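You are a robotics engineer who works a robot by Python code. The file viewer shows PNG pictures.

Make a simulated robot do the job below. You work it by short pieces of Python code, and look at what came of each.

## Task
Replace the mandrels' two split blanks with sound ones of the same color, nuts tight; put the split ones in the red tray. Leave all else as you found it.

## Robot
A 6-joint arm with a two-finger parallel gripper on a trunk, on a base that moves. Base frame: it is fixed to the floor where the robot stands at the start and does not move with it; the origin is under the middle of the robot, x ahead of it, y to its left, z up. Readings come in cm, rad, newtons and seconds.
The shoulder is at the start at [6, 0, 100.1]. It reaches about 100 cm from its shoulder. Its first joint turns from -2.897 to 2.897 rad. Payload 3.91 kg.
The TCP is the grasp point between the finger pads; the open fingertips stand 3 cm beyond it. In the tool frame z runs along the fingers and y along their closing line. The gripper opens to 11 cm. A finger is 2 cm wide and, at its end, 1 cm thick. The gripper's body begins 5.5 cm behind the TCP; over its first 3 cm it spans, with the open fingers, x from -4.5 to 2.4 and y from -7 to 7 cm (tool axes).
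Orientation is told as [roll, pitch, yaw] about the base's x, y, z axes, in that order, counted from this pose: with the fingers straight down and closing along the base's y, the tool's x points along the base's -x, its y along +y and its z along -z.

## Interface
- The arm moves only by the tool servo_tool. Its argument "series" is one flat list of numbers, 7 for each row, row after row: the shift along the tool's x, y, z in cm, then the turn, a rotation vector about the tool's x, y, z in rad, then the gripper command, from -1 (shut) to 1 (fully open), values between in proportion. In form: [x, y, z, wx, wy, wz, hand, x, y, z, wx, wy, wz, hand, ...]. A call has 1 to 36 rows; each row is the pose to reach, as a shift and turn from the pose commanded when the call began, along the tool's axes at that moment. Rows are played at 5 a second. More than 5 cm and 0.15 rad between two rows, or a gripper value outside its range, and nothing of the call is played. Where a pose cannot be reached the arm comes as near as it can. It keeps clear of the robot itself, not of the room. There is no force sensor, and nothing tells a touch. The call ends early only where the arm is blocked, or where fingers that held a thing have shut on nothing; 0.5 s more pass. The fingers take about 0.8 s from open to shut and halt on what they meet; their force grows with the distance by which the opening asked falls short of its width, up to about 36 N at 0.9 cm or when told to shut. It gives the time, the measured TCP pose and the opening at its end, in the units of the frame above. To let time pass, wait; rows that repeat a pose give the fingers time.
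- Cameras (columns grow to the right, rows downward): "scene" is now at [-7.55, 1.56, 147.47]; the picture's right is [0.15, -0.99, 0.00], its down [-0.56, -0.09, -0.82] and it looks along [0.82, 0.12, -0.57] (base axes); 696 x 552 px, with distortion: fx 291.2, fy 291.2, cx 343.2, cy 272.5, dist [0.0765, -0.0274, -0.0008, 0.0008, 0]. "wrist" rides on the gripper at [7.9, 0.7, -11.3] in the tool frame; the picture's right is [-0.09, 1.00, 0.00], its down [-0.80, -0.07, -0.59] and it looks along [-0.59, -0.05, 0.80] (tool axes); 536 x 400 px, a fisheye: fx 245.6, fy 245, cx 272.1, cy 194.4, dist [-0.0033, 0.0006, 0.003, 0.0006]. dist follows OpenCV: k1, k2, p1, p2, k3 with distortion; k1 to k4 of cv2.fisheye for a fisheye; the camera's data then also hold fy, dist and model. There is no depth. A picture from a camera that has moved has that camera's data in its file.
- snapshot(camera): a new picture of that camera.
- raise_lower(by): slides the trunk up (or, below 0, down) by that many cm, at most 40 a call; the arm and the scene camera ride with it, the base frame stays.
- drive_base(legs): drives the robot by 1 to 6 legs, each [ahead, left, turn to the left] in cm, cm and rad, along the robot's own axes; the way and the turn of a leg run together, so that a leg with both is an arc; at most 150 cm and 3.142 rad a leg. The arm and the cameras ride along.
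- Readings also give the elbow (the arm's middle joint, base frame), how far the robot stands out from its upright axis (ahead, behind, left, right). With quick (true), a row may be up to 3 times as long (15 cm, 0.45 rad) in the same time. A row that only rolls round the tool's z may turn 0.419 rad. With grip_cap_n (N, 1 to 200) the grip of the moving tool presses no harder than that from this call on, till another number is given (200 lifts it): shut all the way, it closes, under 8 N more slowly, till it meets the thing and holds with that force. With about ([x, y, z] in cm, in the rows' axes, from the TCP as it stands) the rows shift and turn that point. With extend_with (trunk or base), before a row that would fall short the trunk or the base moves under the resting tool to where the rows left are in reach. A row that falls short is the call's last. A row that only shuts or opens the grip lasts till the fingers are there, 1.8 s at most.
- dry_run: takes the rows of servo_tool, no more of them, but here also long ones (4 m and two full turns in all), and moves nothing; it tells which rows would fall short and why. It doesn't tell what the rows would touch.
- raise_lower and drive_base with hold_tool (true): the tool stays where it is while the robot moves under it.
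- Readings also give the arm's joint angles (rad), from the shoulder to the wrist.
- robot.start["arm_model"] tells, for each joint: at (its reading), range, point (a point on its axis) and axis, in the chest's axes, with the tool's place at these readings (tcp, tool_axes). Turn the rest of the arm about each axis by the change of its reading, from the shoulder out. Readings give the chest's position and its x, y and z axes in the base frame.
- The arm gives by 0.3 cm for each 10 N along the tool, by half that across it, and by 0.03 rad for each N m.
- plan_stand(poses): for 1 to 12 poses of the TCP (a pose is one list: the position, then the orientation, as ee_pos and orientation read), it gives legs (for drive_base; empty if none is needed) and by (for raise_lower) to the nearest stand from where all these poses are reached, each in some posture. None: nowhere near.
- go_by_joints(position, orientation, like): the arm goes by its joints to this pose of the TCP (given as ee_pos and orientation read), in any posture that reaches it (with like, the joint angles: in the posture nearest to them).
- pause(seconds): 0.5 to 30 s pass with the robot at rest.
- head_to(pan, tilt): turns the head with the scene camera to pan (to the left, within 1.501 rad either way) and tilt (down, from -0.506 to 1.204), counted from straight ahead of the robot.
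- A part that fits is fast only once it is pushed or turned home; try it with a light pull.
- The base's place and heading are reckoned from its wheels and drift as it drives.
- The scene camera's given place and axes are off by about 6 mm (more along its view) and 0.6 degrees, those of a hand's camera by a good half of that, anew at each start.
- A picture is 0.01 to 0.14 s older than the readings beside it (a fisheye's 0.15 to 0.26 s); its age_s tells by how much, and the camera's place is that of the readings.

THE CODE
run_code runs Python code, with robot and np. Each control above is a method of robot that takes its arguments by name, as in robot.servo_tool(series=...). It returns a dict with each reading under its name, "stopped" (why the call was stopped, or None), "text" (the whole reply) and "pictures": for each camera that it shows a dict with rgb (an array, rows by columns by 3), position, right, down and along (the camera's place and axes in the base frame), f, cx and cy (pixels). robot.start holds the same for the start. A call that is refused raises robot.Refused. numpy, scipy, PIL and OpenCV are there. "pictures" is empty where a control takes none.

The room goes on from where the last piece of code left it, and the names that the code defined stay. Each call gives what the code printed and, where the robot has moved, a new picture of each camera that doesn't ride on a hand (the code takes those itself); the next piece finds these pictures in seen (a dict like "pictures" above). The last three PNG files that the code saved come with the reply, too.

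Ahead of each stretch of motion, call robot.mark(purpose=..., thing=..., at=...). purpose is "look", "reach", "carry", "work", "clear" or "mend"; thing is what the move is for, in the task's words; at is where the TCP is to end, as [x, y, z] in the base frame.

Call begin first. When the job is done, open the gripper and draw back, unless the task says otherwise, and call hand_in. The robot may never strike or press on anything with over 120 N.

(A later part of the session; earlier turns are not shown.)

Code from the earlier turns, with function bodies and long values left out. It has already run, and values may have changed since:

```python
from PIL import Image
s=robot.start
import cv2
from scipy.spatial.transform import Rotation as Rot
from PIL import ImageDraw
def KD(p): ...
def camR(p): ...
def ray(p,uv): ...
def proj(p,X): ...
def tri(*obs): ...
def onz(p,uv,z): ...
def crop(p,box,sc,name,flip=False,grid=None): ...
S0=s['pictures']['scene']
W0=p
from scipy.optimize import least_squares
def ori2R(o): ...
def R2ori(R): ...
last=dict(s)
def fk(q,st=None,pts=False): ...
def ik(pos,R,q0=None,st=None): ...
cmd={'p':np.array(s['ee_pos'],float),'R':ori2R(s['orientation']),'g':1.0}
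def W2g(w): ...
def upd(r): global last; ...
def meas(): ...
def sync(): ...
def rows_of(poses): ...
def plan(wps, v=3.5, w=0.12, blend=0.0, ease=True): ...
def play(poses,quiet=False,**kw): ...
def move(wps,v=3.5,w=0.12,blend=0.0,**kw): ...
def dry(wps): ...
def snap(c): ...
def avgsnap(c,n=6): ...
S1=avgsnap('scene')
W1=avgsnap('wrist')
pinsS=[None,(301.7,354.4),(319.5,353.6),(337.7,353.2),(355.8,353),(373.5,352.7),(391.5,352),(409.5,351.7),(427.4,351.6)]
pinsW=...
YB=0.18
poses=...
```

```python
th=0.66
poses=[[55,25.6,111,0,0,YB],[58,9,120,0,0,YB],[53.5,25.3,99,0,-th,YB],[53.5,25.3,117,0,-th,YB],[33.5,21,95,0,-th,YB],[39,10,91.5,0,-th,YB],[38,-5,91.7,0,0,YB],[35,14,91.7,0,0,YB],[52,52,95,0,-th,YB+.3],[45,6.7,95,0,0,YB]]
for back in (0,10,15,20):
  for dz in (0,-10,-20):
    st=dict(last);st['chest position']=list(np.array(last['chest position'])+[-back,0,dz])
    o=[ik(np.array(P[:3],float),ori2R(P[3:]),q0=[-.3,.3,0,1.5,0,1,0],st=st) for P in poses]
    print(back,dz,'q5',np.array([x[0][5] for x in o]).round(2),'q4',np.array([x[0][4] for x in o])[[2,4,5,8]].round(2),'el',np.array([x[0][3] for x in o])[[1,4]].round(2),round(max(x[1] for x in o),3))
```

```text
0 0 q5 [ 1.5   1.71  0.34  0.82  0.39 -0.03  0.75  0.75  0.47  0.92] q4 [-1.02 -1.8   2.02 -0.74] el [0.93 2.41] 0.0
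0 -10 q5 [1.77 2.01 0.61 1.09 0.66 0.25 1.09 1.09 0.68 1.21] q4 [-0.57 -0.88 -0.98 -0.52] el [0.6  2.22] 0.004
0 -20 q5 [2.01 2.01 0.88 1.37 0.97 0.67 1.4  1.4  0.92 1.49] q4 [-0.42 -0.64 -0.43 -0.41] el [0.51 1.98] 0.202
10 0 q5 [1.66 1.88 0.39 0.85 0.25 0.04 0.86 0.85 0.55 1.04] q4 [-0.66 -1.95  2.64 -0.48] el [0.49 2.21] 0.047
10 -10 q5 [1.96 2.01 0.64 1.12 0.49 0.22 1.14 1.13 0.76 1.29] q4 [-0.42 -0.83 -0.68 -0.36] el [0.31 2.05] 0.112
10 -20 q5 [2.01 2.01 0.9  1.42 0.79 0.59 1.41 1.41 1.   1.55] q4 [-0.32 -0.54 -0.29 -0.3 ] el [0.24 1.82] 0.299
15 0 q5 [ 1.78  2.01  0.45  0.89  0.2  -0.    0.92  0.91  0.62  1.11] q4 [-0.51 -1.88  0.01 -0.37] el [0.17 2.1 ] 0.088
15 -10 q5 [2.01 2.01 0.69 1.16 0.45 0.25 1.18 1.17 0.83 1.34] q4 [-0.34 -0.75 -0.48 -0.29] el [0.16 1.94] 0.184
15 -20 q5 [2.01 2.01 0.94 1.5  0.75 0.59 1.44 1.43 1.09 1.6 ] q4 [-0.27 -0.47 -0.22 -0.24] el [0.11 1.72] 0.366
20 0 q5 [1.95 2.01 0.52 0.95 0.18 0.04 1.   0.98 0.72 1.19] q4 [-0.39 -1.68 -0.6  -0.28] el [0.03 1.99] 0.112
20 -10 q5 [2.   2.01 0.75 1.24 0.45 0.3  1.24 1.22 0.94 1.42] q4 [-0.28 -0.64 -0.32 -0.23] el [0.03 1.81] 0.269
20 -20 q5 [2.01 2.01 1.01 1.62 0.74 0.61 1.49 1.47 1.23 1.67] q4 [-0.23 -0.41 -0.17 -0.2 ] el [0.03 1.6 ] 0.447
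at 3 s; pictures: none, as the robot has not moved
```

```python
def Rz(yaw,pitch=0.): return ori2R((0,pitch,yaw))
robot.mark(purpose='reach',thing='nut of the right mandrel',at=[57.9,9.0,110.4])
move([((45,22,118),Rz(-0.8,-0.1),W2g(9))])
W2=avgsnap('wrist');S2=avgsnap('scene',2)
move([((55,11,117),Rz(-1.6),W2g(6.5))])
W3=avgsnap('wrist');S3=avgsnap('scene',2)
crop(W2,(60,0,480,260),3,'w.png',flip=True,grid=20)
crop(W3,(60,0,480,260),3,'w2.png',flip=True,grid=20)
print(last['text'])
```

```text
t 5.8 pos [ 45.16  21.92 118.13] err [ 0.16 -0.08  0.13] rerr [0.002 0.001 0.   ] w 8.93 q [-0.7, 0.297, 0.0, 1.267, -0.098, 1.569, 1.501]
t 8.6 pos [ 55.16  10.63 117.25] err [ 0.16 -0.37  0.25] rerr [-0.002  0.     0.003] w 6.61 q [-0.347, 0.435, 0.0, 1.096, -0.003, 1.611, 1.944]
t: 8.6
ee_pos: [55.16, 10.63, 117.25]
orientation: [0.0, -0.002, -1.597]
width: 6.61
joint angles: [-0.347, 0.435, 0.0, 1.096, -0.003, 1.611, 1.944]
elbow: [18.8, 4.43, 141.12]
joints allow a turn about the tool's z of: [1.047, -4.887]
trunk travel left (down, up): [-41.6, 12.4]
robot x, y, heading: [0.26, 0.31, 0.003]
stands out: [60.8, 28.0, 28.0, 28.0]
chest position: [0.08, -0.03, 99.95]
chest axes: [[1.0, 0.0, -0.0009], [0.0, 1.0, -0.0004], [0.0009, 0.0004, 1.0]]
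head pan, tilt: [0.152, 0.6]
at 9 s; pictures: scene, w.png, w2.png
```

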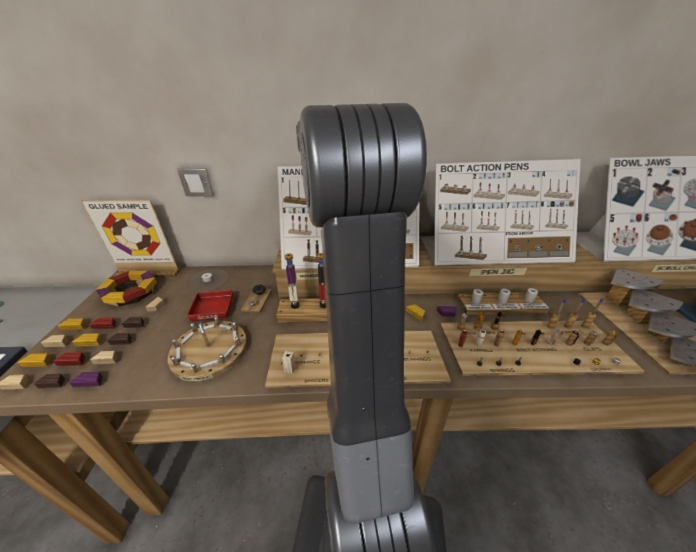

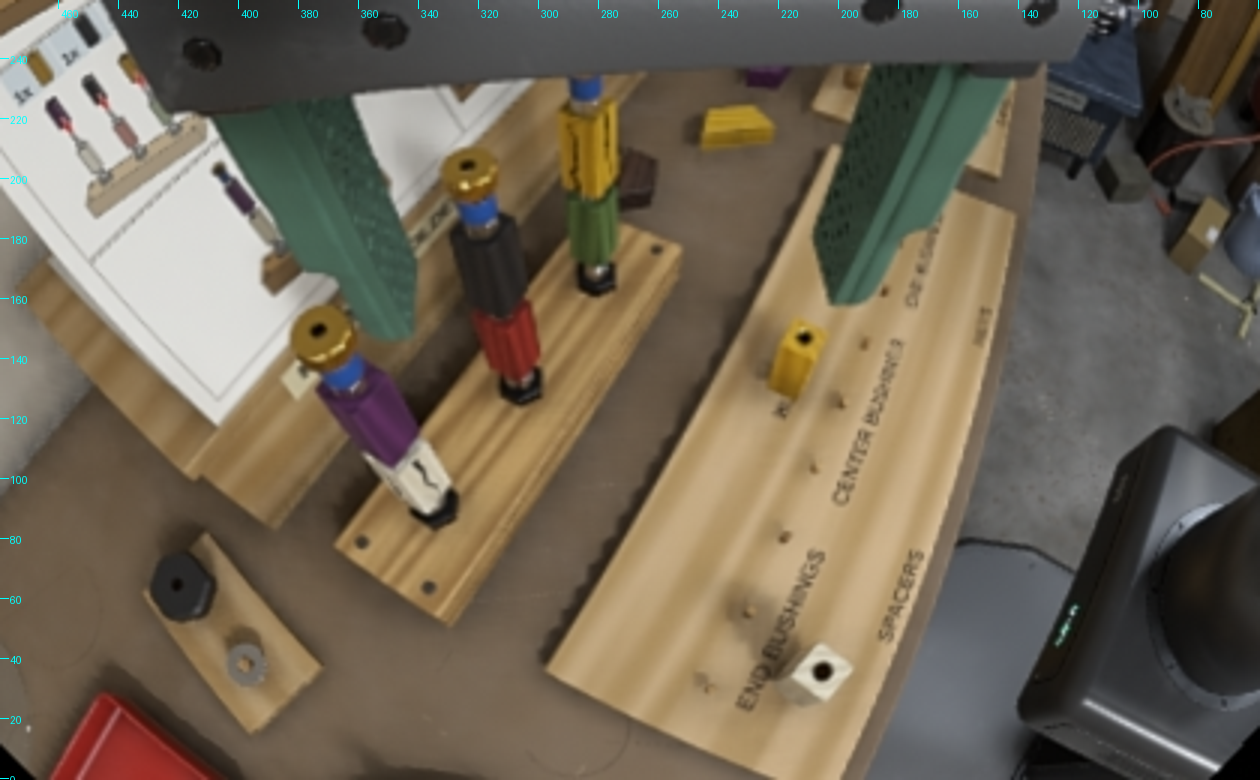

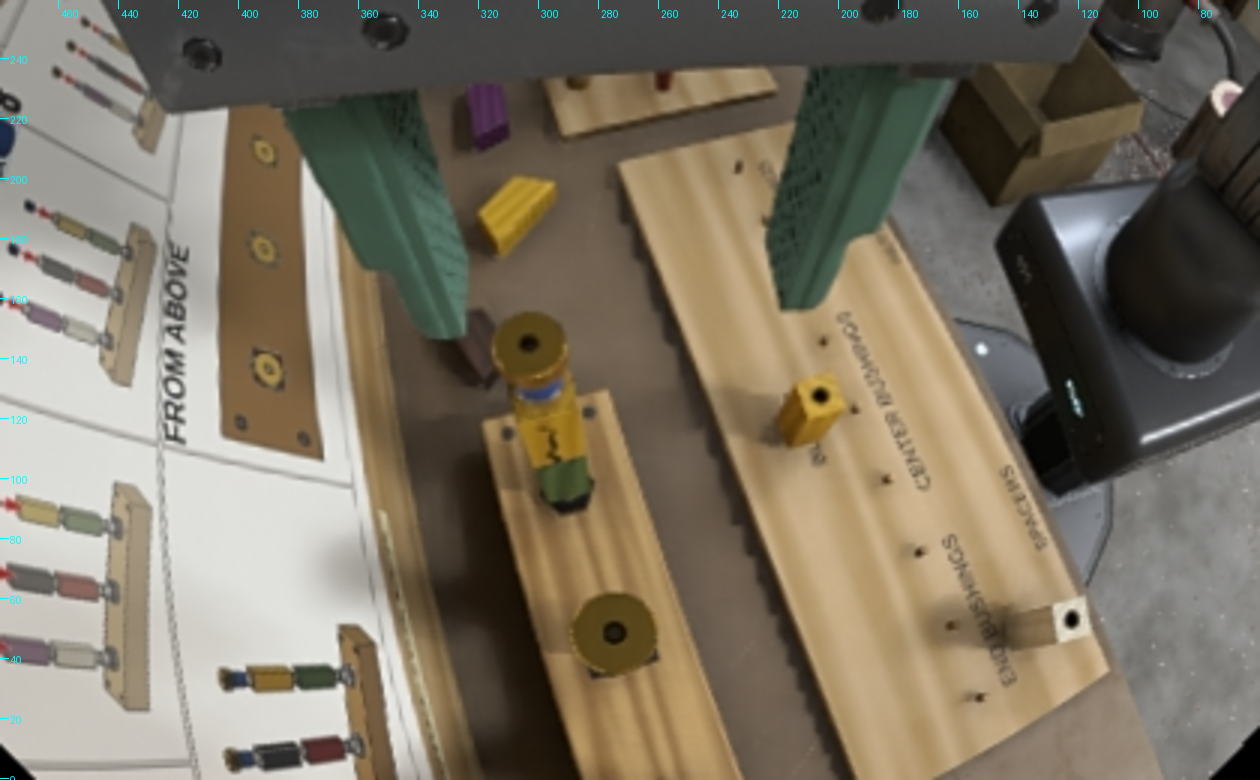

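```python
def F(x,y,box=(60,0,480,260),sc=3):  # flipped crop -> pixel
    return (box[2]-x/sc-.5, box[3]-y/sc-.5)
def blob(p,uv,r=4,it=4):
    g=p['rgb'].astype(float).mean(2);u,v=uv
    for _ in range(it):
        yy,xx=np.mgrid[max(int(v-r-2),0):int(v+r+3),int(u-r-2):int(u+r+3)]
        d=np.hypot(xx-u,yy-v);a=g[yy,xx]
        bg=np.median(a[(d>r-1)&(d<=r+.7)]);mn=a[d<=r].min()
        w=np.clip((bg-a)/(bg-mn)-.25,0,.5)*(d<=r)
        u,v=(w*xx).sum()/w.sum(),(w*yy).sum()/w.sum()
    return (round(float(u),2),round(float(v),2))
VW={'W0':W0,'W1':W1,'W2':W2,'W3':W3}
OB={}
def add(v,n,uv,r=None):
    if r: uv=blob(VW[v],uv,r)
    OB.setdefault(n,{})[v]=uv
for n,xy,r in [('nutL',(318,330),5),('nutM',(467,165),4),('scBL',(362,542),4),('scFL',(429,587),4),('scFR',(656,250),3.5),('yel',(804,338),4),('whi',(822,671),5)]: add('W2',n,F(*xy),r)
for n,xy,r in [('nutR',(529,343),6),('nutM',(615,633),7),('scBR',(508,433),4),('scFR',(589,412),4),('yel',(820,396),4.5),('whi',(1071,620),5)]: add('W3',n,F(*xy),r)
add('W1','scFL',(253,112.5),3);add('W1','scBL',(267,119),3);add('W1','whi',(165.7,105.3));add('W0','whi',(229.8,212.5))
for n,o in OB.items():
    if len(o)>1: print(n,o,tri(*[(VW[v],uv) for v,uv in o.items()]))
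print(onz(W3,OB['nutR']['W3'],108.4),onz(W2,OB['nutL']['W2'],108.4))
for v in (W1,W2,W3): print(v['Rt'].T@(v['position']-v['tcp']),(v['Rt'].T@camR(v)).T.ravel())
crop(W2,(320,75,400,165),12,'w.png',flip=True,grid=10)
crop(W3,(250,25,330,165),8,'w2.png',flip=True,grid=10)
```

```text
nutM {'W2': (323.68, 204.34), 'W3': (274.56, 48.54)} (array([ 56.227,  17.785, 109.055]), [0.03, 0.03])
scBL {'W2': (358.98, 78.83), 'W1': (268.69, 121.83)} (array([55.96 , 30.717, 92.092]), [0.21, 0.21])
scFL {'W2': (336.54, 63.51), 'W1': (253.22, 111.85)} (array([51.724, 29.751, 91.151]), [0.07, 0.07])
scFR {'W2': (260.65, 176.14), 'W3': (283.28, 121.86)} (array([56.401,  5.061, 90.86 ]), [0.0, 0.0])
yel {'W2': (211.23, 146.66), 'W3': (205.98, 127.54)} (array([44.736,  6.893, 93.977]), [0.01, 0.01])
whi {'W2': (205.26, 35.6), 'W3': (122.18, 52.93), 'W1': (165.7, 105.3), 'W0': (229.8, 212.5)} (array([34.322, 21.605, 94.212]), [0.09, 0.07, 0.02, 0.1])
[ 57.83    9.026 108.4  ] [ 55.244  26.109 108.4  ]
[  7.82    0.74  -11.351] [-0.09   0.996  0.003 -0.802 -0.07  -0.594 -0.591 -0.056  0.805]
[  7.935   0.799 -11.34 ] [-0.09   0.996  0.    -0.802 -0.072 -0.594 -0.591 -0.054  0.805]
[  8.019   0.72  -11.126] [-0.089  0.996 -0.002 -0.799 -0.072 -0.597 -0.594 -0.051  0.803]
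at 9 s; pictures: w.png, w2.png
```

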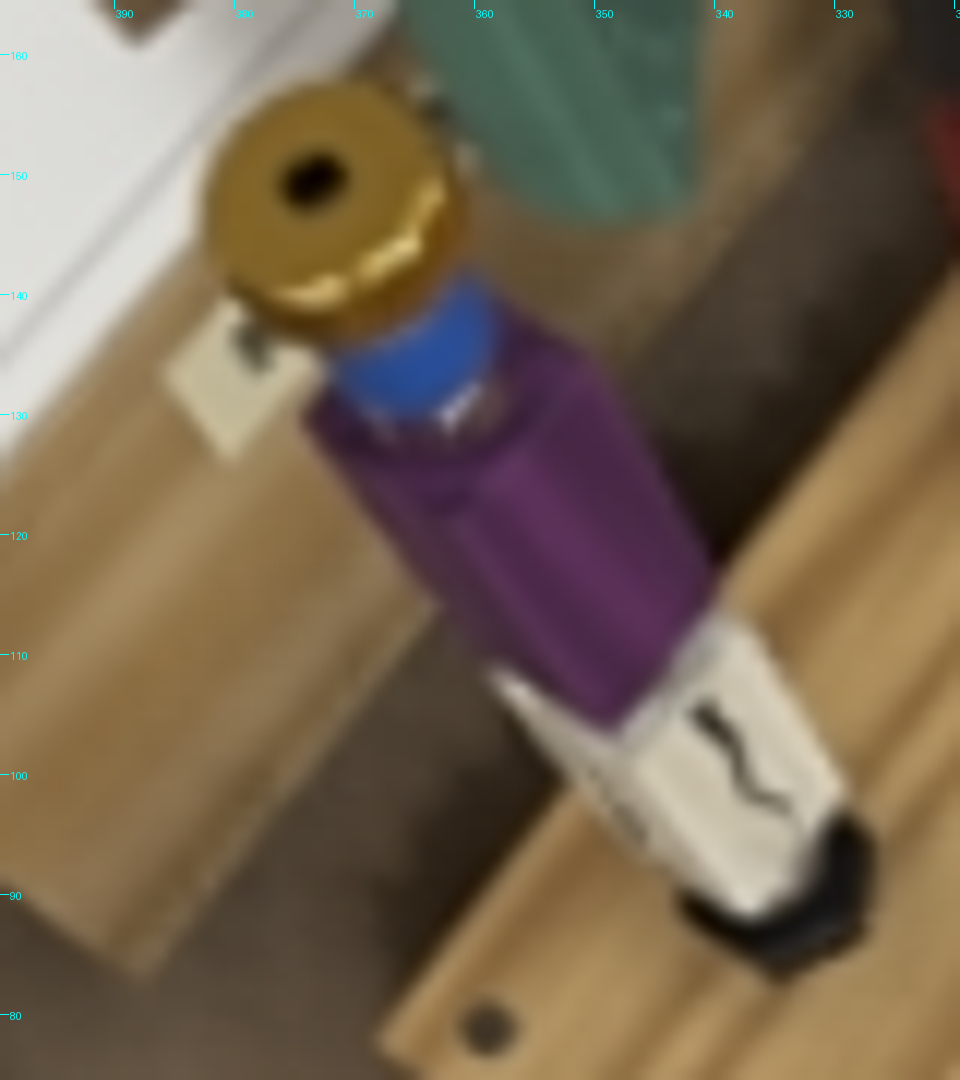

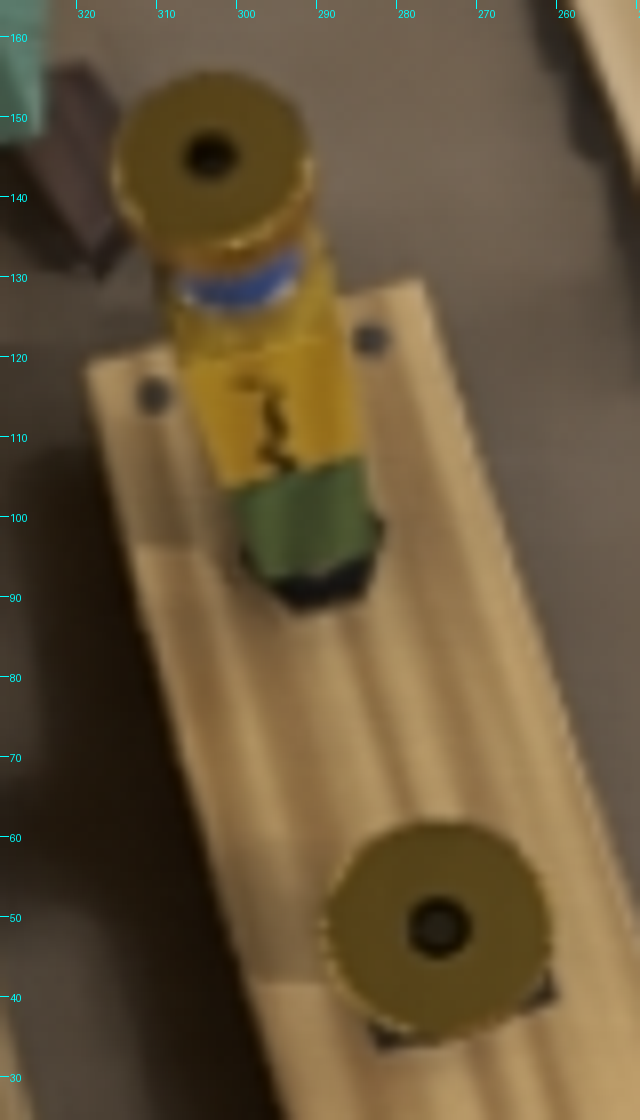

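```python
def orth(M):
    u,_,vt=np.linalg.svd(M);return u@vt
W0['tcp']=np.array(s['ee_pos']);W0['Rt']=ori2R(s['orientation'])
cm=[(np.array(s['ee_pos']),ori2R(s['orientation'])),(np.array((25,50,118.)),ori2R((0,-.7,-.5))),(np.array((45,22,118.)),Rz(-.8,-.1)),(np.array((55,11,117.)),Rz(-1.6))]
for v,(P,R) in zip((W0,W1,W2,W3),cm):
    print('vs meas',v['Rt'].T@(v['position']-v['tcp']),Rot.from_matrix(orth(v['Rt'].T@camR(v))).as_rotvec().round(4),' vs cmd',R.T@(v['position']-P),Rot.from_matrix(orth(R.T@camR(v))).as_rotvec().round(4))
print(fk(last['joint angles']))
print(robot.snapshot(camera='wrist').keys())
print([ (snap('wrist')['position']) for _ in range(3)])
```

```text
vs meas [  7.931   0.589 -11.333] [-0.483 -0.528  1.597]  vs cmd [  7.931   0.589 -11.333] [-0.483 -0.528  1.597]
vs meas [  7.82    0.74  -11.351] [-0.478 -0.528  1.598]  vs cmd [  7.857   0.683 -11.168] [-0.48  -0.527  1.596]
vs meas [  7.935   0.799 -11.34 ] [-0.48  -0.526  1.599]  vs cmd [  7.732   0.847 -11.469] [-0.479 -0.524  1.6  ]
vs meas [  8.019   0.72  -11.126] [-0.485 -0.527  1.597]  vs cmd [  7.679   0.866 -11.36 ] [-0.487 -0.528  1.594]
(array([ 55.166,  10.639, 116.952]), array([[ 0.026,  1.   , -0.001],
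       [ 1.   , -0.026, -0.003],
       [-0.003, -0.001, -1.   ]]))
dict_keys(['stopped', 'text', 'taken', 'pictures'])
[array([ 56.09,  18.65, 128.36]), array([ 56.09,  18.65, 128.36]), array([ 56.09,  18.65, 128.36])]
at 9 s; pictures: none, as the robot has not moved
```

```python
CT=np.array([7.92,0.71,-11.29]);CR=Rot.from_rotvec([-.4815,-.5272,1.5978]).as_matrix()
def camtcp(v):
    R=orth(camR(v))@CR.T
    return v['position']-R@CT,R
cmd['p']=(camtcp(W3)[0]+W3['tcp'])/2
move([((57.8,9.3,113.3),Rz(-2.5),W2g(4.5))],w=0.14)
W4=avgsnap('wrist');VW['W4']=W4
print(camtcp(W4)[0],R2ori(camtcp(W4)[1]))
crop(W4,(60,0,480,260),3,'w.png',flip=True,grid=20)
print(last['text'])
```

```text
t 10.6 pos [ 57.62   9.52 113.14] err [-0.18  0.22 -0.16] rerr [ 0.005  0.004 -0.003] w 4.59 q [-0.304, 0.499, 0.0, 1.114, 0.005, 1.529, 2.806]
[ 57.525   9.306 113.036] [-0.004  0.001 -2.503]
t: 10.6
ee_pos: [57.62, 9.52, 113.14]
orientation: [-0.006, 0.0, -2.503]
width: 4.59
joint angles: [-0.304, 0.499, 0.0, 1.114, 0.005, 1.529, 2.806]
elbow: [21.41, 5.05, 140.13]
joints allow a turn about the tool's z of: [0.175, -5.76]
trunk travel left (down, up): [-41.6, 12.4]
robot x, y, heading: [0.26, 0.31, 0.003]
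stands out: [66.9, 28.0, 28.0, 28.0]
chest position: [0.19, 0.0, 100.08]
chest axes: [[1.0, 0.0, -0.0012], [0.0, 1.0, -0.0004], [0.0012, 0.0004, 1.0]]
head pan, tilt: [0.152, 0.6]
at 11 s; pictures: scene, w.png
```

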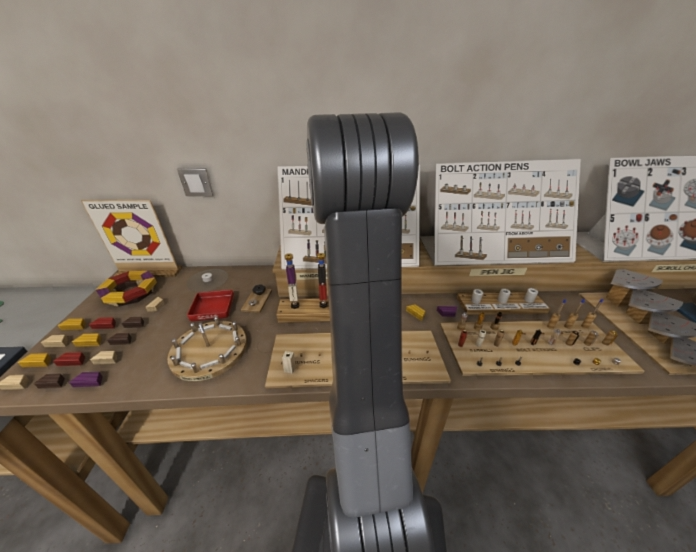

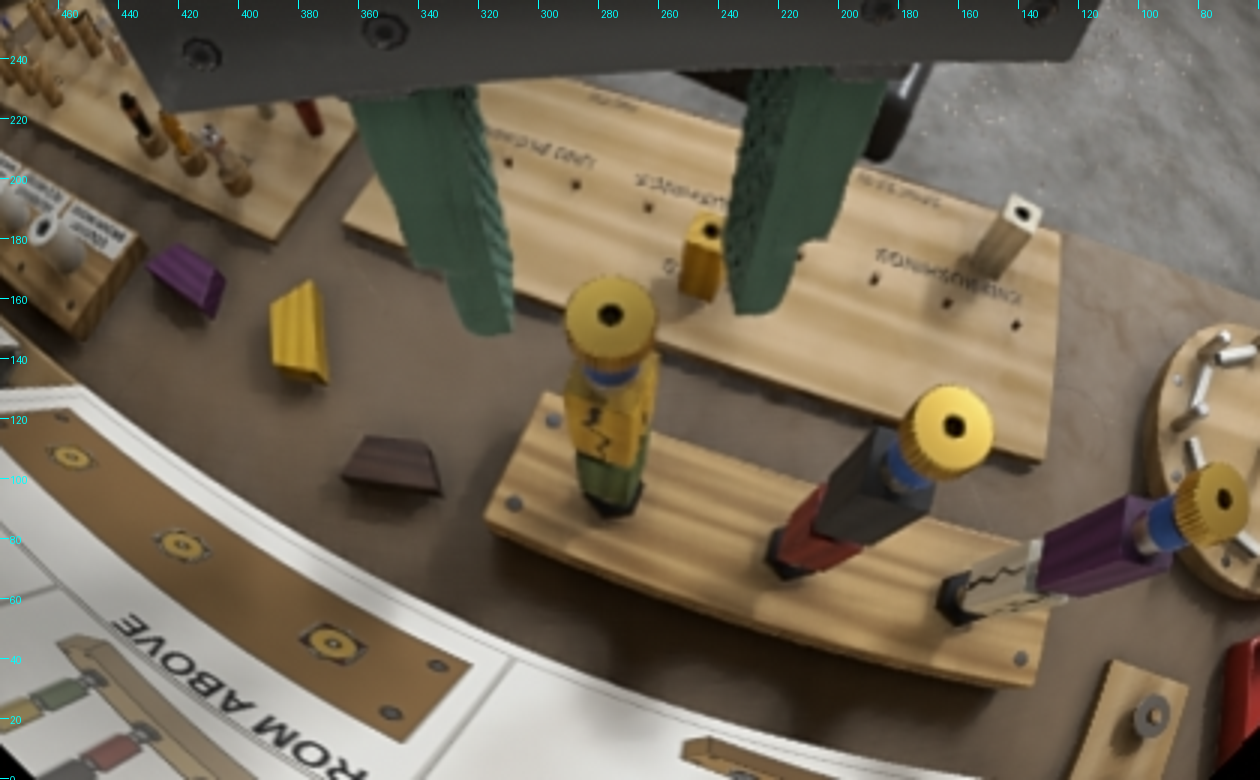

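```python
for n,xy,r in [('nutR',(610,314),7),('nutM',(954,426),7),('nutL',(1224,499),6),('scBR',(514,503),4.5),('scFR',(552,421),4),('scBL',(1020,658),4),('yel',(711,230),4),('whi',(1022,213),4)]: add('W4',n,F(*xy),r)
OB['scBL']['W1']=(267,119)
pp={'W2':{2:(784,537),3:(814,468),4:(841,403),5:(865,344),6:(885,292)},
    'W3':{0:(979,697),1:(951,625),2:(919,552),3:(886,479),4:(854,409),5:(823,341),8:(739,167)},
    'W4':{0:(1016,325),1:(947,303),2:(874,280),5:(648,207),6:(576,184),7:(508,162)}}
for v,d in pp.items():
    for k,xy in d.items(): add(v,'pin%d'%k,F(*xy),3.5)
for k,uv in enumerate(pinsW):
    if k!=2: add('W1','pin%d'%k,uv)
add('W0','pin0',(247.6,209));add('W0','pin2',(212.3,217))
add('W1','nutL',(250,193.6));add('W1','yel',(166.5,144.7))
def prior(v):
    a,Ra=camtcp(v)
    return (a+v['tcp'])/2,orth(Ra+v['Rt'])
def mkcam(v,P,R,he):
    q=dict(v);Rc=R@Rot.from_rotvec(he[3:]).as_matrix()@CR
    q['position']=P+R@(CT+he[:3]);q['right'],q['down'],q['along']=Rc.T;q['P']=P;q['R']=R
    return q
def BA(verbose=True):
    vs=list(VW);ns=[n for n in OB if len(OB[n])>1]
    pr=[prior(VW[v]) for v in vs]
    X0=np.array([tri(*[(VW[v],uv) for v,uv in OB[n].items()])[0] for n in ns])
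    by={v:[(j,OB[n][v],1.0 if n.startswith('pin') or v in('W0','W1') else .35) for j,n in enumerate(ns) if v in OB[n]] for v in vs}
    def un(x):
        he=x[:6];d=x[6:6+6*len(vs)].reshape(-1,6);X=x[6+6*len(vs):].reshape(-1,3)
        return he,d,X,{v:mkcam(VW[v],pr[i][0]+d[i,:3],Rot.from_rotvec(d[i,3:]).as_matrix()@pr[i][1],he) for i,v in enumerate(vs)}
    def f(x):
        he,d,X,C=un(x);r=[he[:3]/.25,he[3:]/.004,(d[:,:3]/.08).ravel(),(d[:,3:]/.002).ravel()]
        for v in vs:
            if by[v]:
                j,uv,sg=zip(*by[v]); r.append(((proj(C[v],X[list(j)]).reshape(-1,2)-np.array(uv))/np.array(sg)[:,None]).ravel())
        return np.concatenate(r)
    o=least_squares(f,np.r_[np.zeros(6+6*len(vs)),X0.ravel()],loss='soft_l1',f_scale=2,x_scale='jac')
    he,d,X,C=un(o.x);sd=np.sqrt(np.diag(np.linalg.inv(o.jac.T@o.jac)))
    if verbose:
        print('rms',np.sqrt(np.mean(o.fun**2)),'he',he,'sd',sd[:6]);print(d)
        for n,x,e in zip(ns,X,sd[6+6*len(vs):].reshape(-1,3)):print(n,x,e)
    return he,dict(zip(ns,X)),C
HE,PT,CM=BA()
print('nut in tool',CM['W4']['R'].T@(PT['nutR']-CM['W4']['P']))
def toolcam(he=None): return mkcam(W4,np.zeros(3),np.eye(3),HE if he is None else he)
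def overlay(p,box,sc,name,curves,flip=True,grid=10):
    im=crop(p,box,sc,name,flip,grid);d=ImageDraw.Draw(im)
    for uv,col in curves:
        uv=np.atleast_2d(uv);x=(uv[:,0]-box[0]+.5)*sc;y=(uv[:,1]-box[1]+.5)*sc
        if flip:x=im.width-x;y=im.height-y
        if len(x)>1:d.line(list(zip(x,y)),fill=col)
        else:d.ellipse([x[0]-2,y[0]-2,x[0]+2,y[0]+2],outline=col)
    im.save(name)
tc=toolcam();w_=4.55
overlay(W4,(190,80,350,240),7,'w.png',[(proj(tc,[(-1,sg*w_/2,0),(-1,sg*w_/2,3),(1,sg*w_/2,3),(1,sg*w_/2,0)]),'red') for sg in(-1,1)]+[(proj(tc,[(0,0,z)]),'cyan') for z in (0,1,2,3,4)])
```

```text
rms 0.29720656625690495 he [-0.022 -0.026 -0.014  0.002 -0.003 -0.001] sd [0.126 0.112 0.21  0.002 0.003 0.003]
[[ 0.001  0.01  -0.002  0.    -0.     0.   ]
 [-0.005  0.005  0.009 -0.     0.    -0.   ]
 [-0.014 -0.027 -0.051 -0.    -0.001 -0.001]
 [ 0.025  0.006 -0.019  0.     0.    -0.002]
 [-0.007  0.006  0.066  0.     0.001  0.003]]
nutL [ 54.659  26.031 109.1  ] [0.114 0.126 0.212]
nutM [ 56.163  17.653 109.112] [0.106 0.094 0.215]
scBL [56.197 30.339 91.205] [0.138 0.155 0.268]
scFL [51.745 29.547 91.269] [0.173 0.148 0.378]
scFR [56.254  5.04  91.29 ] [0.115 0.105 0.309]
yel [44.704  6.908 94.409] [0.092 0.085 0.27 ]
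whi [34.347 21.535 94.415] [0.11  0.101 0.255]
nutR [ 57.704   9.279 109.209] [0.11  0.09  0.235]
scBR [60.621  5.919 91.505] [0.134 0.136 0.436]
pin2 [39.596 15.41  89.55 ] [0.138 0.123 0.349]
pin3 [40.521 10.886 89.442] [0.147 0.176 0.36 ]
pin4 [41.334  6.407 89.469] [0.15  0.203 0.38 ]
pin5 [42.089  1.898 89.597] [0.148 0.176 0.355]
pin6 [42.865 -2.627 89.554] [0.168 0.23  0.374]
pin0 [37.92  24.42  89.397] [0.151 0.144 0.285]
pin1 [38.719 19.95  89.493] [0.172 0.146 0.306]
pin8 [ 44.528 -11.729  89.583] [0.221 0.427 0.491]
pin7 [43.685 -7.083 89.621] [0.234 0.291 0.414]
nut in tool [0.027 0.217 3.944]
at 11 s; pictures: w.png
```

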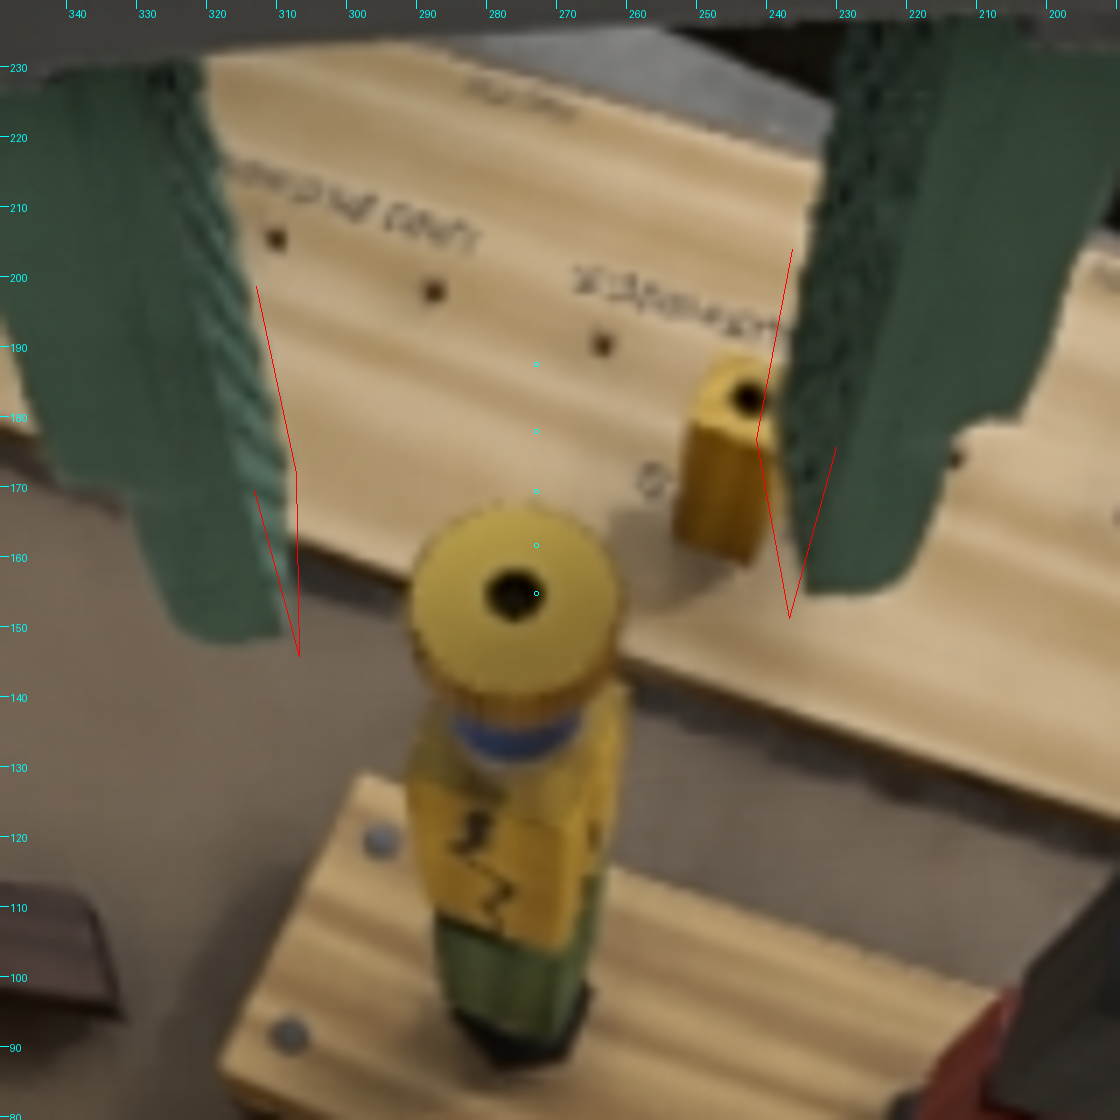

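```python
def circ(c,z,r,n=40):
    a=np.linspace(0,2*np.pi,n);return np.c_[c[0]+r*np.cos(a),c[1]+r*np.sin(a),np.full(n,z)]
def sq(c,z,h,yaw):
    a=yaw+np.pi/4+np.arange(5)*np.pi/2;return np.c_[c[0]+h*2**.5*np.cos(a),c[1]+h*2**.5*np.sin(a),np.full(5,z)]
def side(p,c,z0,z1,off=0.,hw=2.2,sc=55):
    d=np.array(c[:2])-p['position'][:2];d/=np.linalg.norm(d);t=np.array([d[1],-d[0]])
    zz,aa=np.meshgrid(np.arange(z1,z0,-1/sc),np.arange(-hw,hw,1/sc),indexing='ij')
    X=np.stack([c[0]+aa*t[0]-off*d[0],c[1]+aa*t[1]-off*d[1],zz],-1)
    uv=proj(p,X.reshape(-1,3)).reshape(*zz.shape,2).astype(np.float32)
    im=Image.fromarray(cv2.remap(p['rgb'],uv[...,0],uv[...,1],cv2.INTER_CUBIC));dr=ImageDraw.Draw(im)
    for z in np.arange(np.ceil(z0),z1,.5):
        y=(z1-z)*sc;dr.line([0,y,12,y],fill='cyan');dr.line([hw*sc-2,y,hw*sc+2,y],fill='cyan')
        if z%1==0:dr.text((14,y-5),str(int(z)),fill='cyan')
    return np.array(im)
Image.fromarray(np.hstack([side(CM['W1'],PT['nutL'],90,110.5,.7),side(CM['W1'],PT['nutM'],90,110.5,.7),side(CM['W1'],PT['nutR'],90,110.5,.7),side(CM['W2'],PT['nutM'],90,110.5,.7),side(CM['W2'],PT['nutR'],90,110.5,.7),side(CM['W4'],PT['nutL'],90,110.5,.7)])).save('w.png')
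```

```text
at 11 s; pictures: w.png
```

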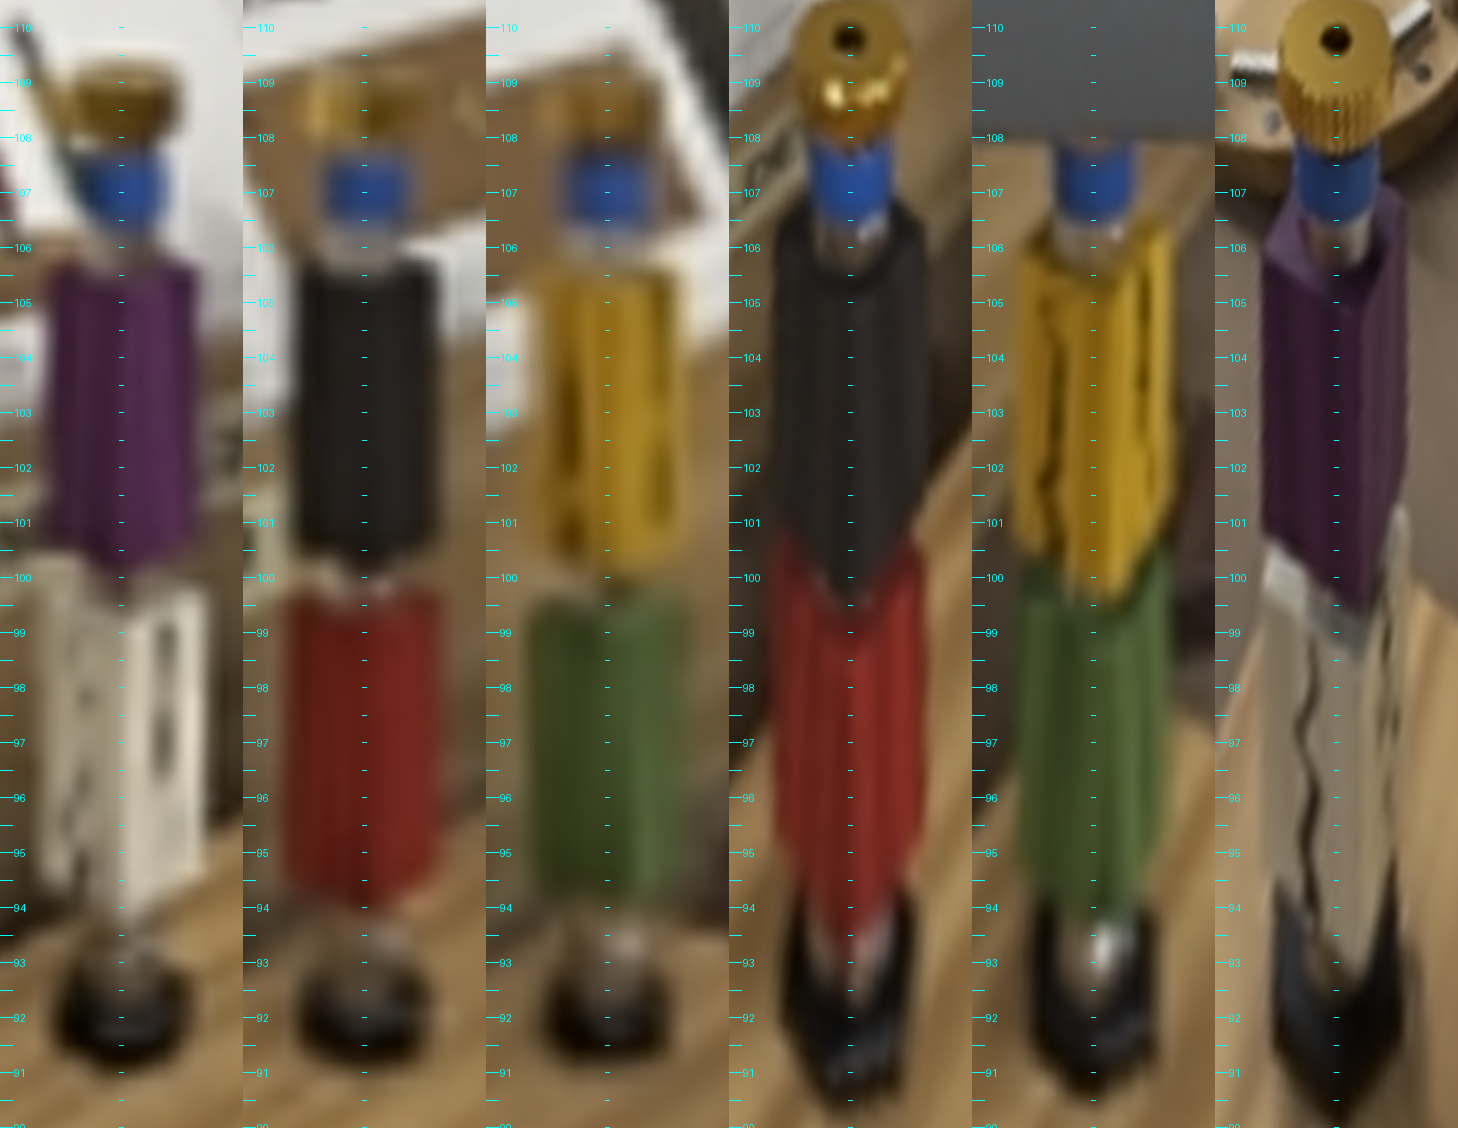

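```python
cmd['p']=CM['W4']['P'].copy()
AR=np.array([57.72,9.26]);AL=PT['nutL'][:2].copy()
move([((*AR,111.15),None,W2g(3.4))])
nv=[5]
def view(n=5):
    v=avgsnap('wrist',n);k='W%d'%nv[0];nv[0]+=1;v['cmd']=(cmd['p'].copy(),cmd['R'].copy());v['name']=k;v['q']=last['joint angles'];ALL[k]=v
    P,R=prior(v);print(k,'cam-tcp',camtcp(v)[0],'prior',P,R2ori(R),'cmd',cmd['p'])
    return v
ALL=dict(VW)
v=view()
tc=toolcam()
overlay(v,(210,110,340,220),8,'w.png',[(proj(tc,circ((0,0),2.0,1.1)),'red'),(proj(tc,[(0,0,2.0)]),'cyan')])
```

```text
t 11.5 pos [ 57.69   9.38 111.21] err [-0.03  0.12  0.06] rerr [ 0.005 -0.003 -0.001] w 3.39 q [-0.3, 0.508, 0.0, 1.157, 0.003, 1.471, 2.803]
W5 cam-tcp [ 57.713   9.274 111.027] prior [ 57.701   9.327 111.118] [-0.002  0.005 -2.502] cmd [ 57.72   9.26 111.15]
at 12 s; pictures: scene, w.png
```

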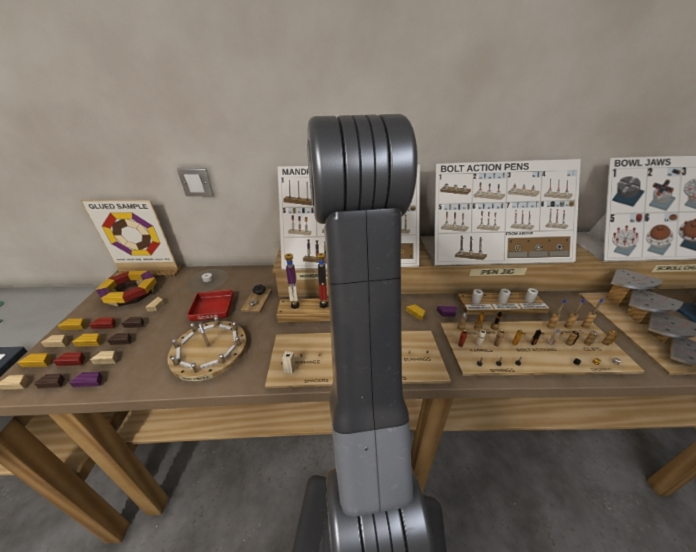

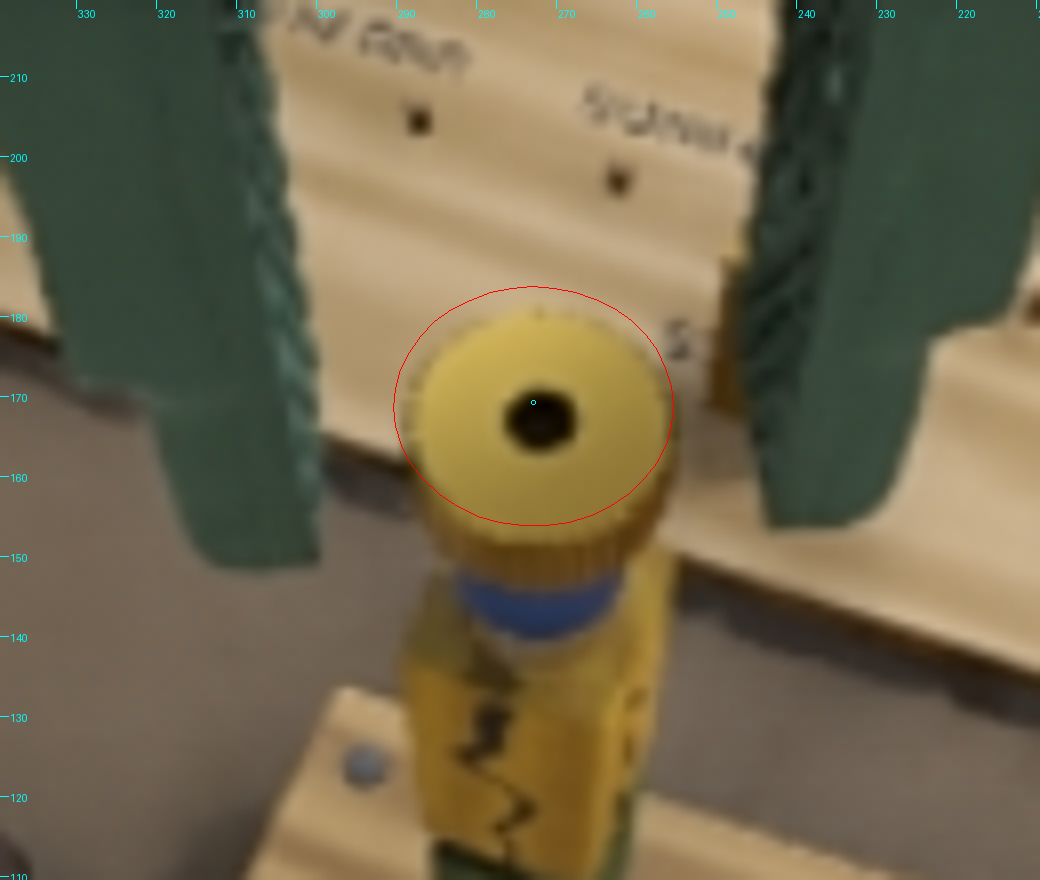

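```python
VW['W5']=v
def guess(v,he=None):
    P,R=prior(v);return mkcam(v,P,R,HE if he is None else he)
g=guess(v)
for n,r_ in [('nutR',7),('nutM',7),('nutL',6),('scBR',4.5),('scFR',4.5),('scBL',4),('whi',4),('pin0',3.5),('pin1',3.5),('pin2',3.5),('pin5',3.5),('pin6',3.5)]:
    uv=proj(g,PT[n]);add('W5',n,uv,r_);print(n,np.array(OB[n]['W5'])-uv)
HE,PT,CM=BA()
print('nut in tool',CM['W5']['R'].T@(PT['nutR']-CM['W5']['P']))
d_=PT['nutL']-PT['nutR'];YB=np.arctan2(-d_[0],d_[1]);print(YB,np.linalg.norm(d_))
ex=np.array([np.cos(YB),np.sin(YB),0]);ey=np.array([-np.sin(YB),np.cos(YB),0]);ez=np.array([0,0,1.])
def warp(p,o,a,b,na,nb,st,img=None):
    ii,jj=np.meshgrid((np.arange(nb)-(nb-1)/2)*st,(np.arange(na)-(na-1)/2)*st,indexing='ij')
    X=np.array(o)+jj[...,None]*a+ii[...,None]*b
    uv=proj(p,X.reshape(-1,3)).reshape(nb,na,2).astype(np.float32)
    return cv2.remap(p['rgb'] if img is None else img,uv[...,0],uv[...,1],cv2.INTER_CUBIC)
ims=[warp(CM[k],(46,8,89.0),-ey,-ex,620,420,.085) for k in ('W2','W3','W4','W5')]
Image.fromarray(np.vstack([np.hstack(ims[:2]),np.hstack(ims[2:])])).save('w.png')
crop(v,(0,0,536,400),2,'w2.png',flip=True,grid=50)
```

```text
nutR [-1.75  -3.574]
nutM [-0.007 -1.753]
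nutL [ 1.098 -0.299]
scBR [-1.024 -1.586]
scFR [-0.742 -1.467]
scBL [-0.177  0.398]
whi [ 0.662 -1.36 ]
pin0 [ 0.275 -0.599]
pin1 [ 0.695 -1.188]
pin2 [ 0.422 -1.181]
pin5 [ 0.317 -1.631]
pin6 [ 0.261 -1.881]
rms 0.4194201458912549 he [ 0.05   0.036 -0.053  0.002 -0.003 -0.   ] sd [0.121 0.104 0.21  0.002 0.002 0.003]
[[-0.005  0.014 -0.009  0.     0.     0.   ]
 [-0.006  0.013 -0.001  0.     0.    -0.   ]
 [-0.004 -0.042 -0.086 -0.    -0.001 -0.001]
 [ 0.021  0.009 -0.064  0.    -0.    -0.   ]
 [-0.003  0.071  0.019  0.001  0.     0.006]
 [-0.002 -0.064  0.202 -0.     0.001 -0.003]]
nutL [ 54.685  26.106 109.066] [0.103 0.12  0.21 ]
nutM [ 56.219  17.717 109.062] [0.096 0.087 0.212]
scBL [56.221 30.422 91.158] [0.122 0.147 0.258]
scFL [51.781 29.636 91.189] [0.166 0.14  0.377]
scFR [56.338  5.059 91.149] [0.103 0.092 0.295]
yel [44.739  6.914 94.273] [0.084 0.079 0.264]
whi [34.34  21.584 94.268] [0.105 0.093 0.251]
nutR [ 57.78    9.321 109.116] [0.101 0.079 0.227]
scBR [60.728  5.95  91.337] [0.121 0.117 0.402]
pin2 [39.619 15.436 89.407] [0.132 0.107 0.329]
pin3 [40.545 10.915 89.315] [0.142 0.173 0.358]
pin4 [41.362  6.42  89.336] [0.146 0.201 0.377]
pin5 [42.128  1.855 89.411] [0.142 0.151 0.336]
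pin6 [42.923 -2.702 89.349] [0.158 0.191 0.351]
pin0 [37.931 24.477 89.303] [0.14  0.129 0.275]
pin1 [38.748 19.981 89.351] [0.164 0.126 0.296]
pin8 [ 44.578 -11.789  89.429] [0.218 0.427 0.488]
pin7 [43.748 -7.149 89.453] [0.231 0.29  0.411]
nut in tool [0.09  0.007 2.206]
0.18236941608723728 17.06763839644167
at 12 s; pictures: w.png, w2.png
```

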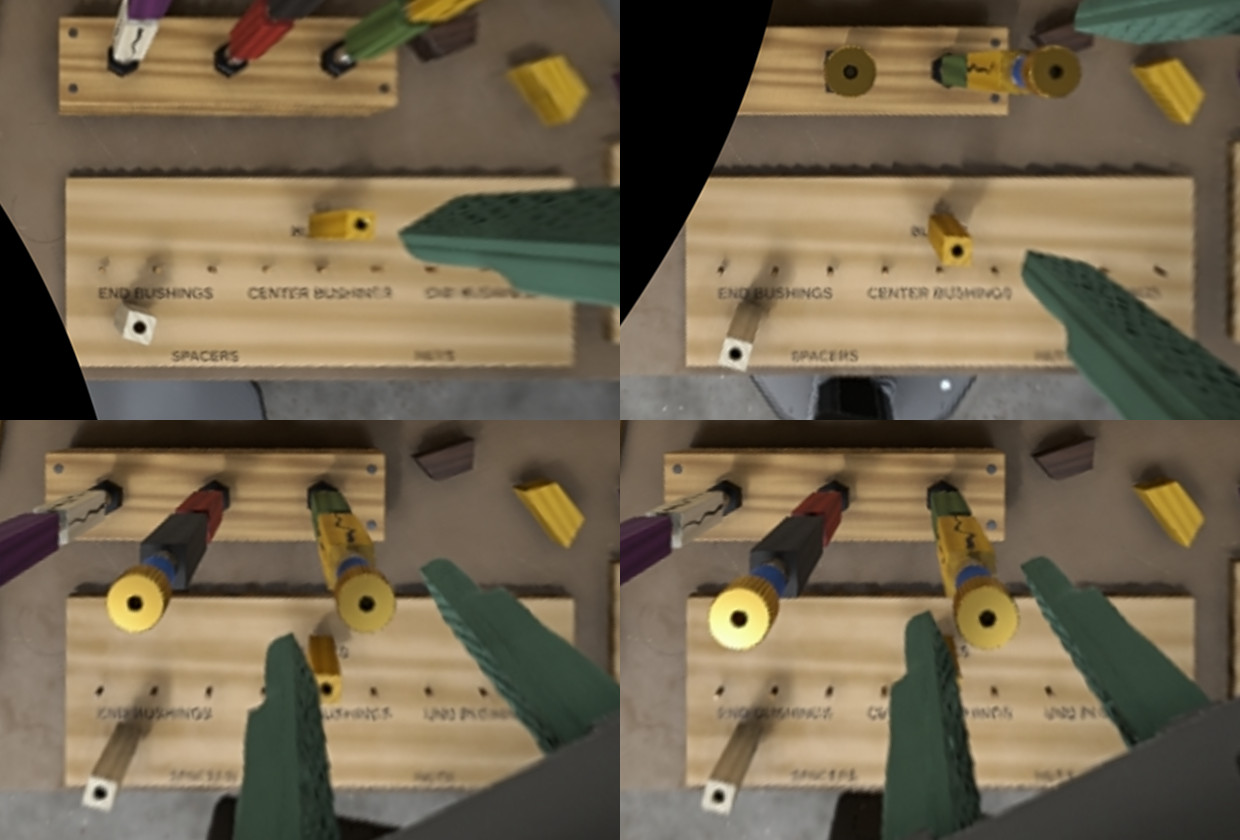

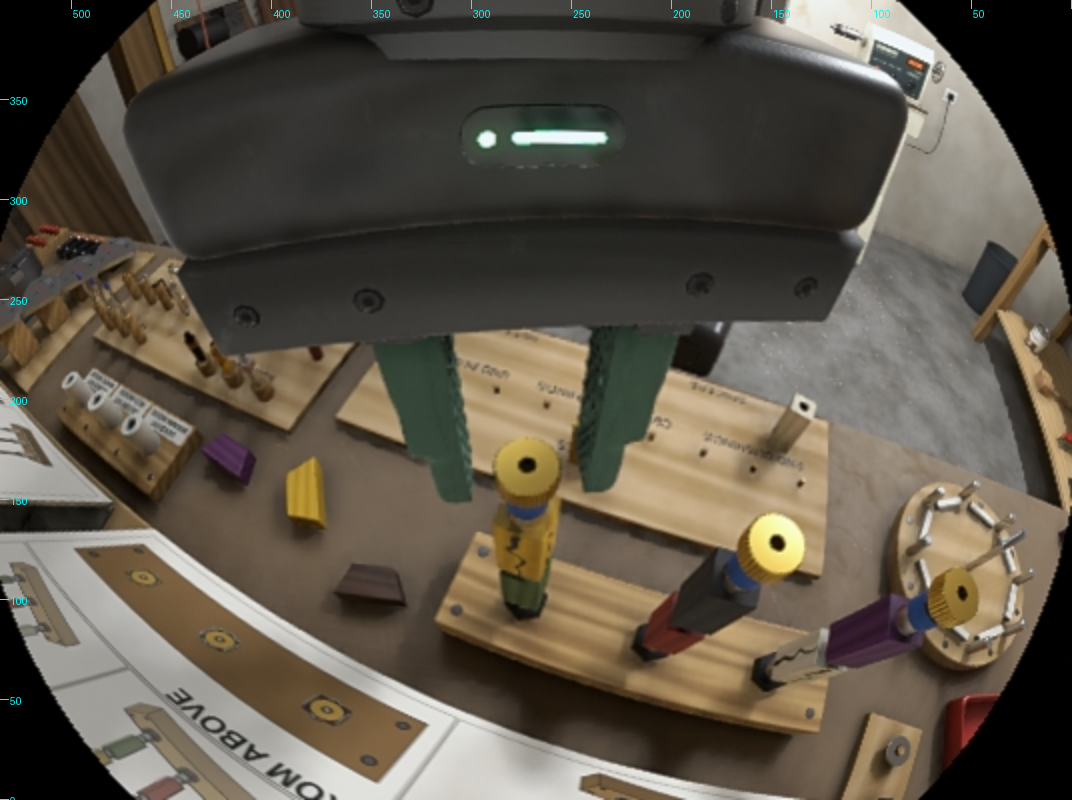

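```python
def grip(w=None,cap=None):
    kw={} if cap is None else {'grip_cap_n':cap}
    return play([(cmd['p'],cmd['R'],-1.0 if w is None else W2g(w))],**kw)
def spin(ang,dz=0.,g=None,step=0.38,**kw):
    n=int(np.ceil(abs(ang)/step));P,R=cmd['p'].copy(),cmd['R'].copy()
    return play([(P-R[:,2]*dz*k/n,R@Rot.from_rotvec([0,0,-ang*k/n]).as_matrix(),cmd['g'] if g is None else g) for k in range(1,n+1)],**kw)
robot.mark(purpose='work',thing='nut of the right mandrel',at=[57.75,9.3,111.2])
play([(cmd['p']+cmd['R']@np.array([.08,0,.1]),cmd['R'],W2g(2.9)),(cmd['p']+cmd['R']@np.array([.08,0,.1]),cmd['R'],-1.)])
va=view()
try:
    spin(2.68,dz=0.07)
except robot.Refused as e:
    print('refused',e); spin(2.68)
vb=view()
def two(vs,box=(210,110,340,220),sc=6,name='w.png'):
    Image.fromarray(np.hstack([np.array(crop(x,box,sc,'/tmp/t.jpg',True,10)) for x in vs])).save(name)
two([va,vb]);crop(vb,(0,0,536,260),3,'w2.png',flip=True,grid=20)
```

```text
t 12.4 pos [ 57.69   9.34 111.03] err [-0.094  0.032 -0.02 ] rerr [ 0.003 -0.001 -0.001] w 2.04 q [-0.302, 0.51, 0.0, 1.157, 0.003, 1.471, 2.805]
W6 cam-tcp [ 57.732   9.312 111.008] prior [ 57.711   9.326 111.019] [-0.002  0.004 -2.501] cmd [ 57.784   9.308 111.05 ]
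t 14.4 pos [ 57.53   9.45 111.1 ] err [-0.254  0.142 -0.02 ] rerr [ 0.002  0.    -0.002] w 2.03 q [-0.304, 0.511, 0.0, 1.154, 0.002, 1.478, 0.124]
W7 cam-tcp [ 57.846   9.396 111.008] prior [ 57.688   9.423 111.054] [0.002 0.    0.178] cmd [ 57.784   9.308 111.12 ]
at 14 s; pictures: scene, w.png, w2.png
```

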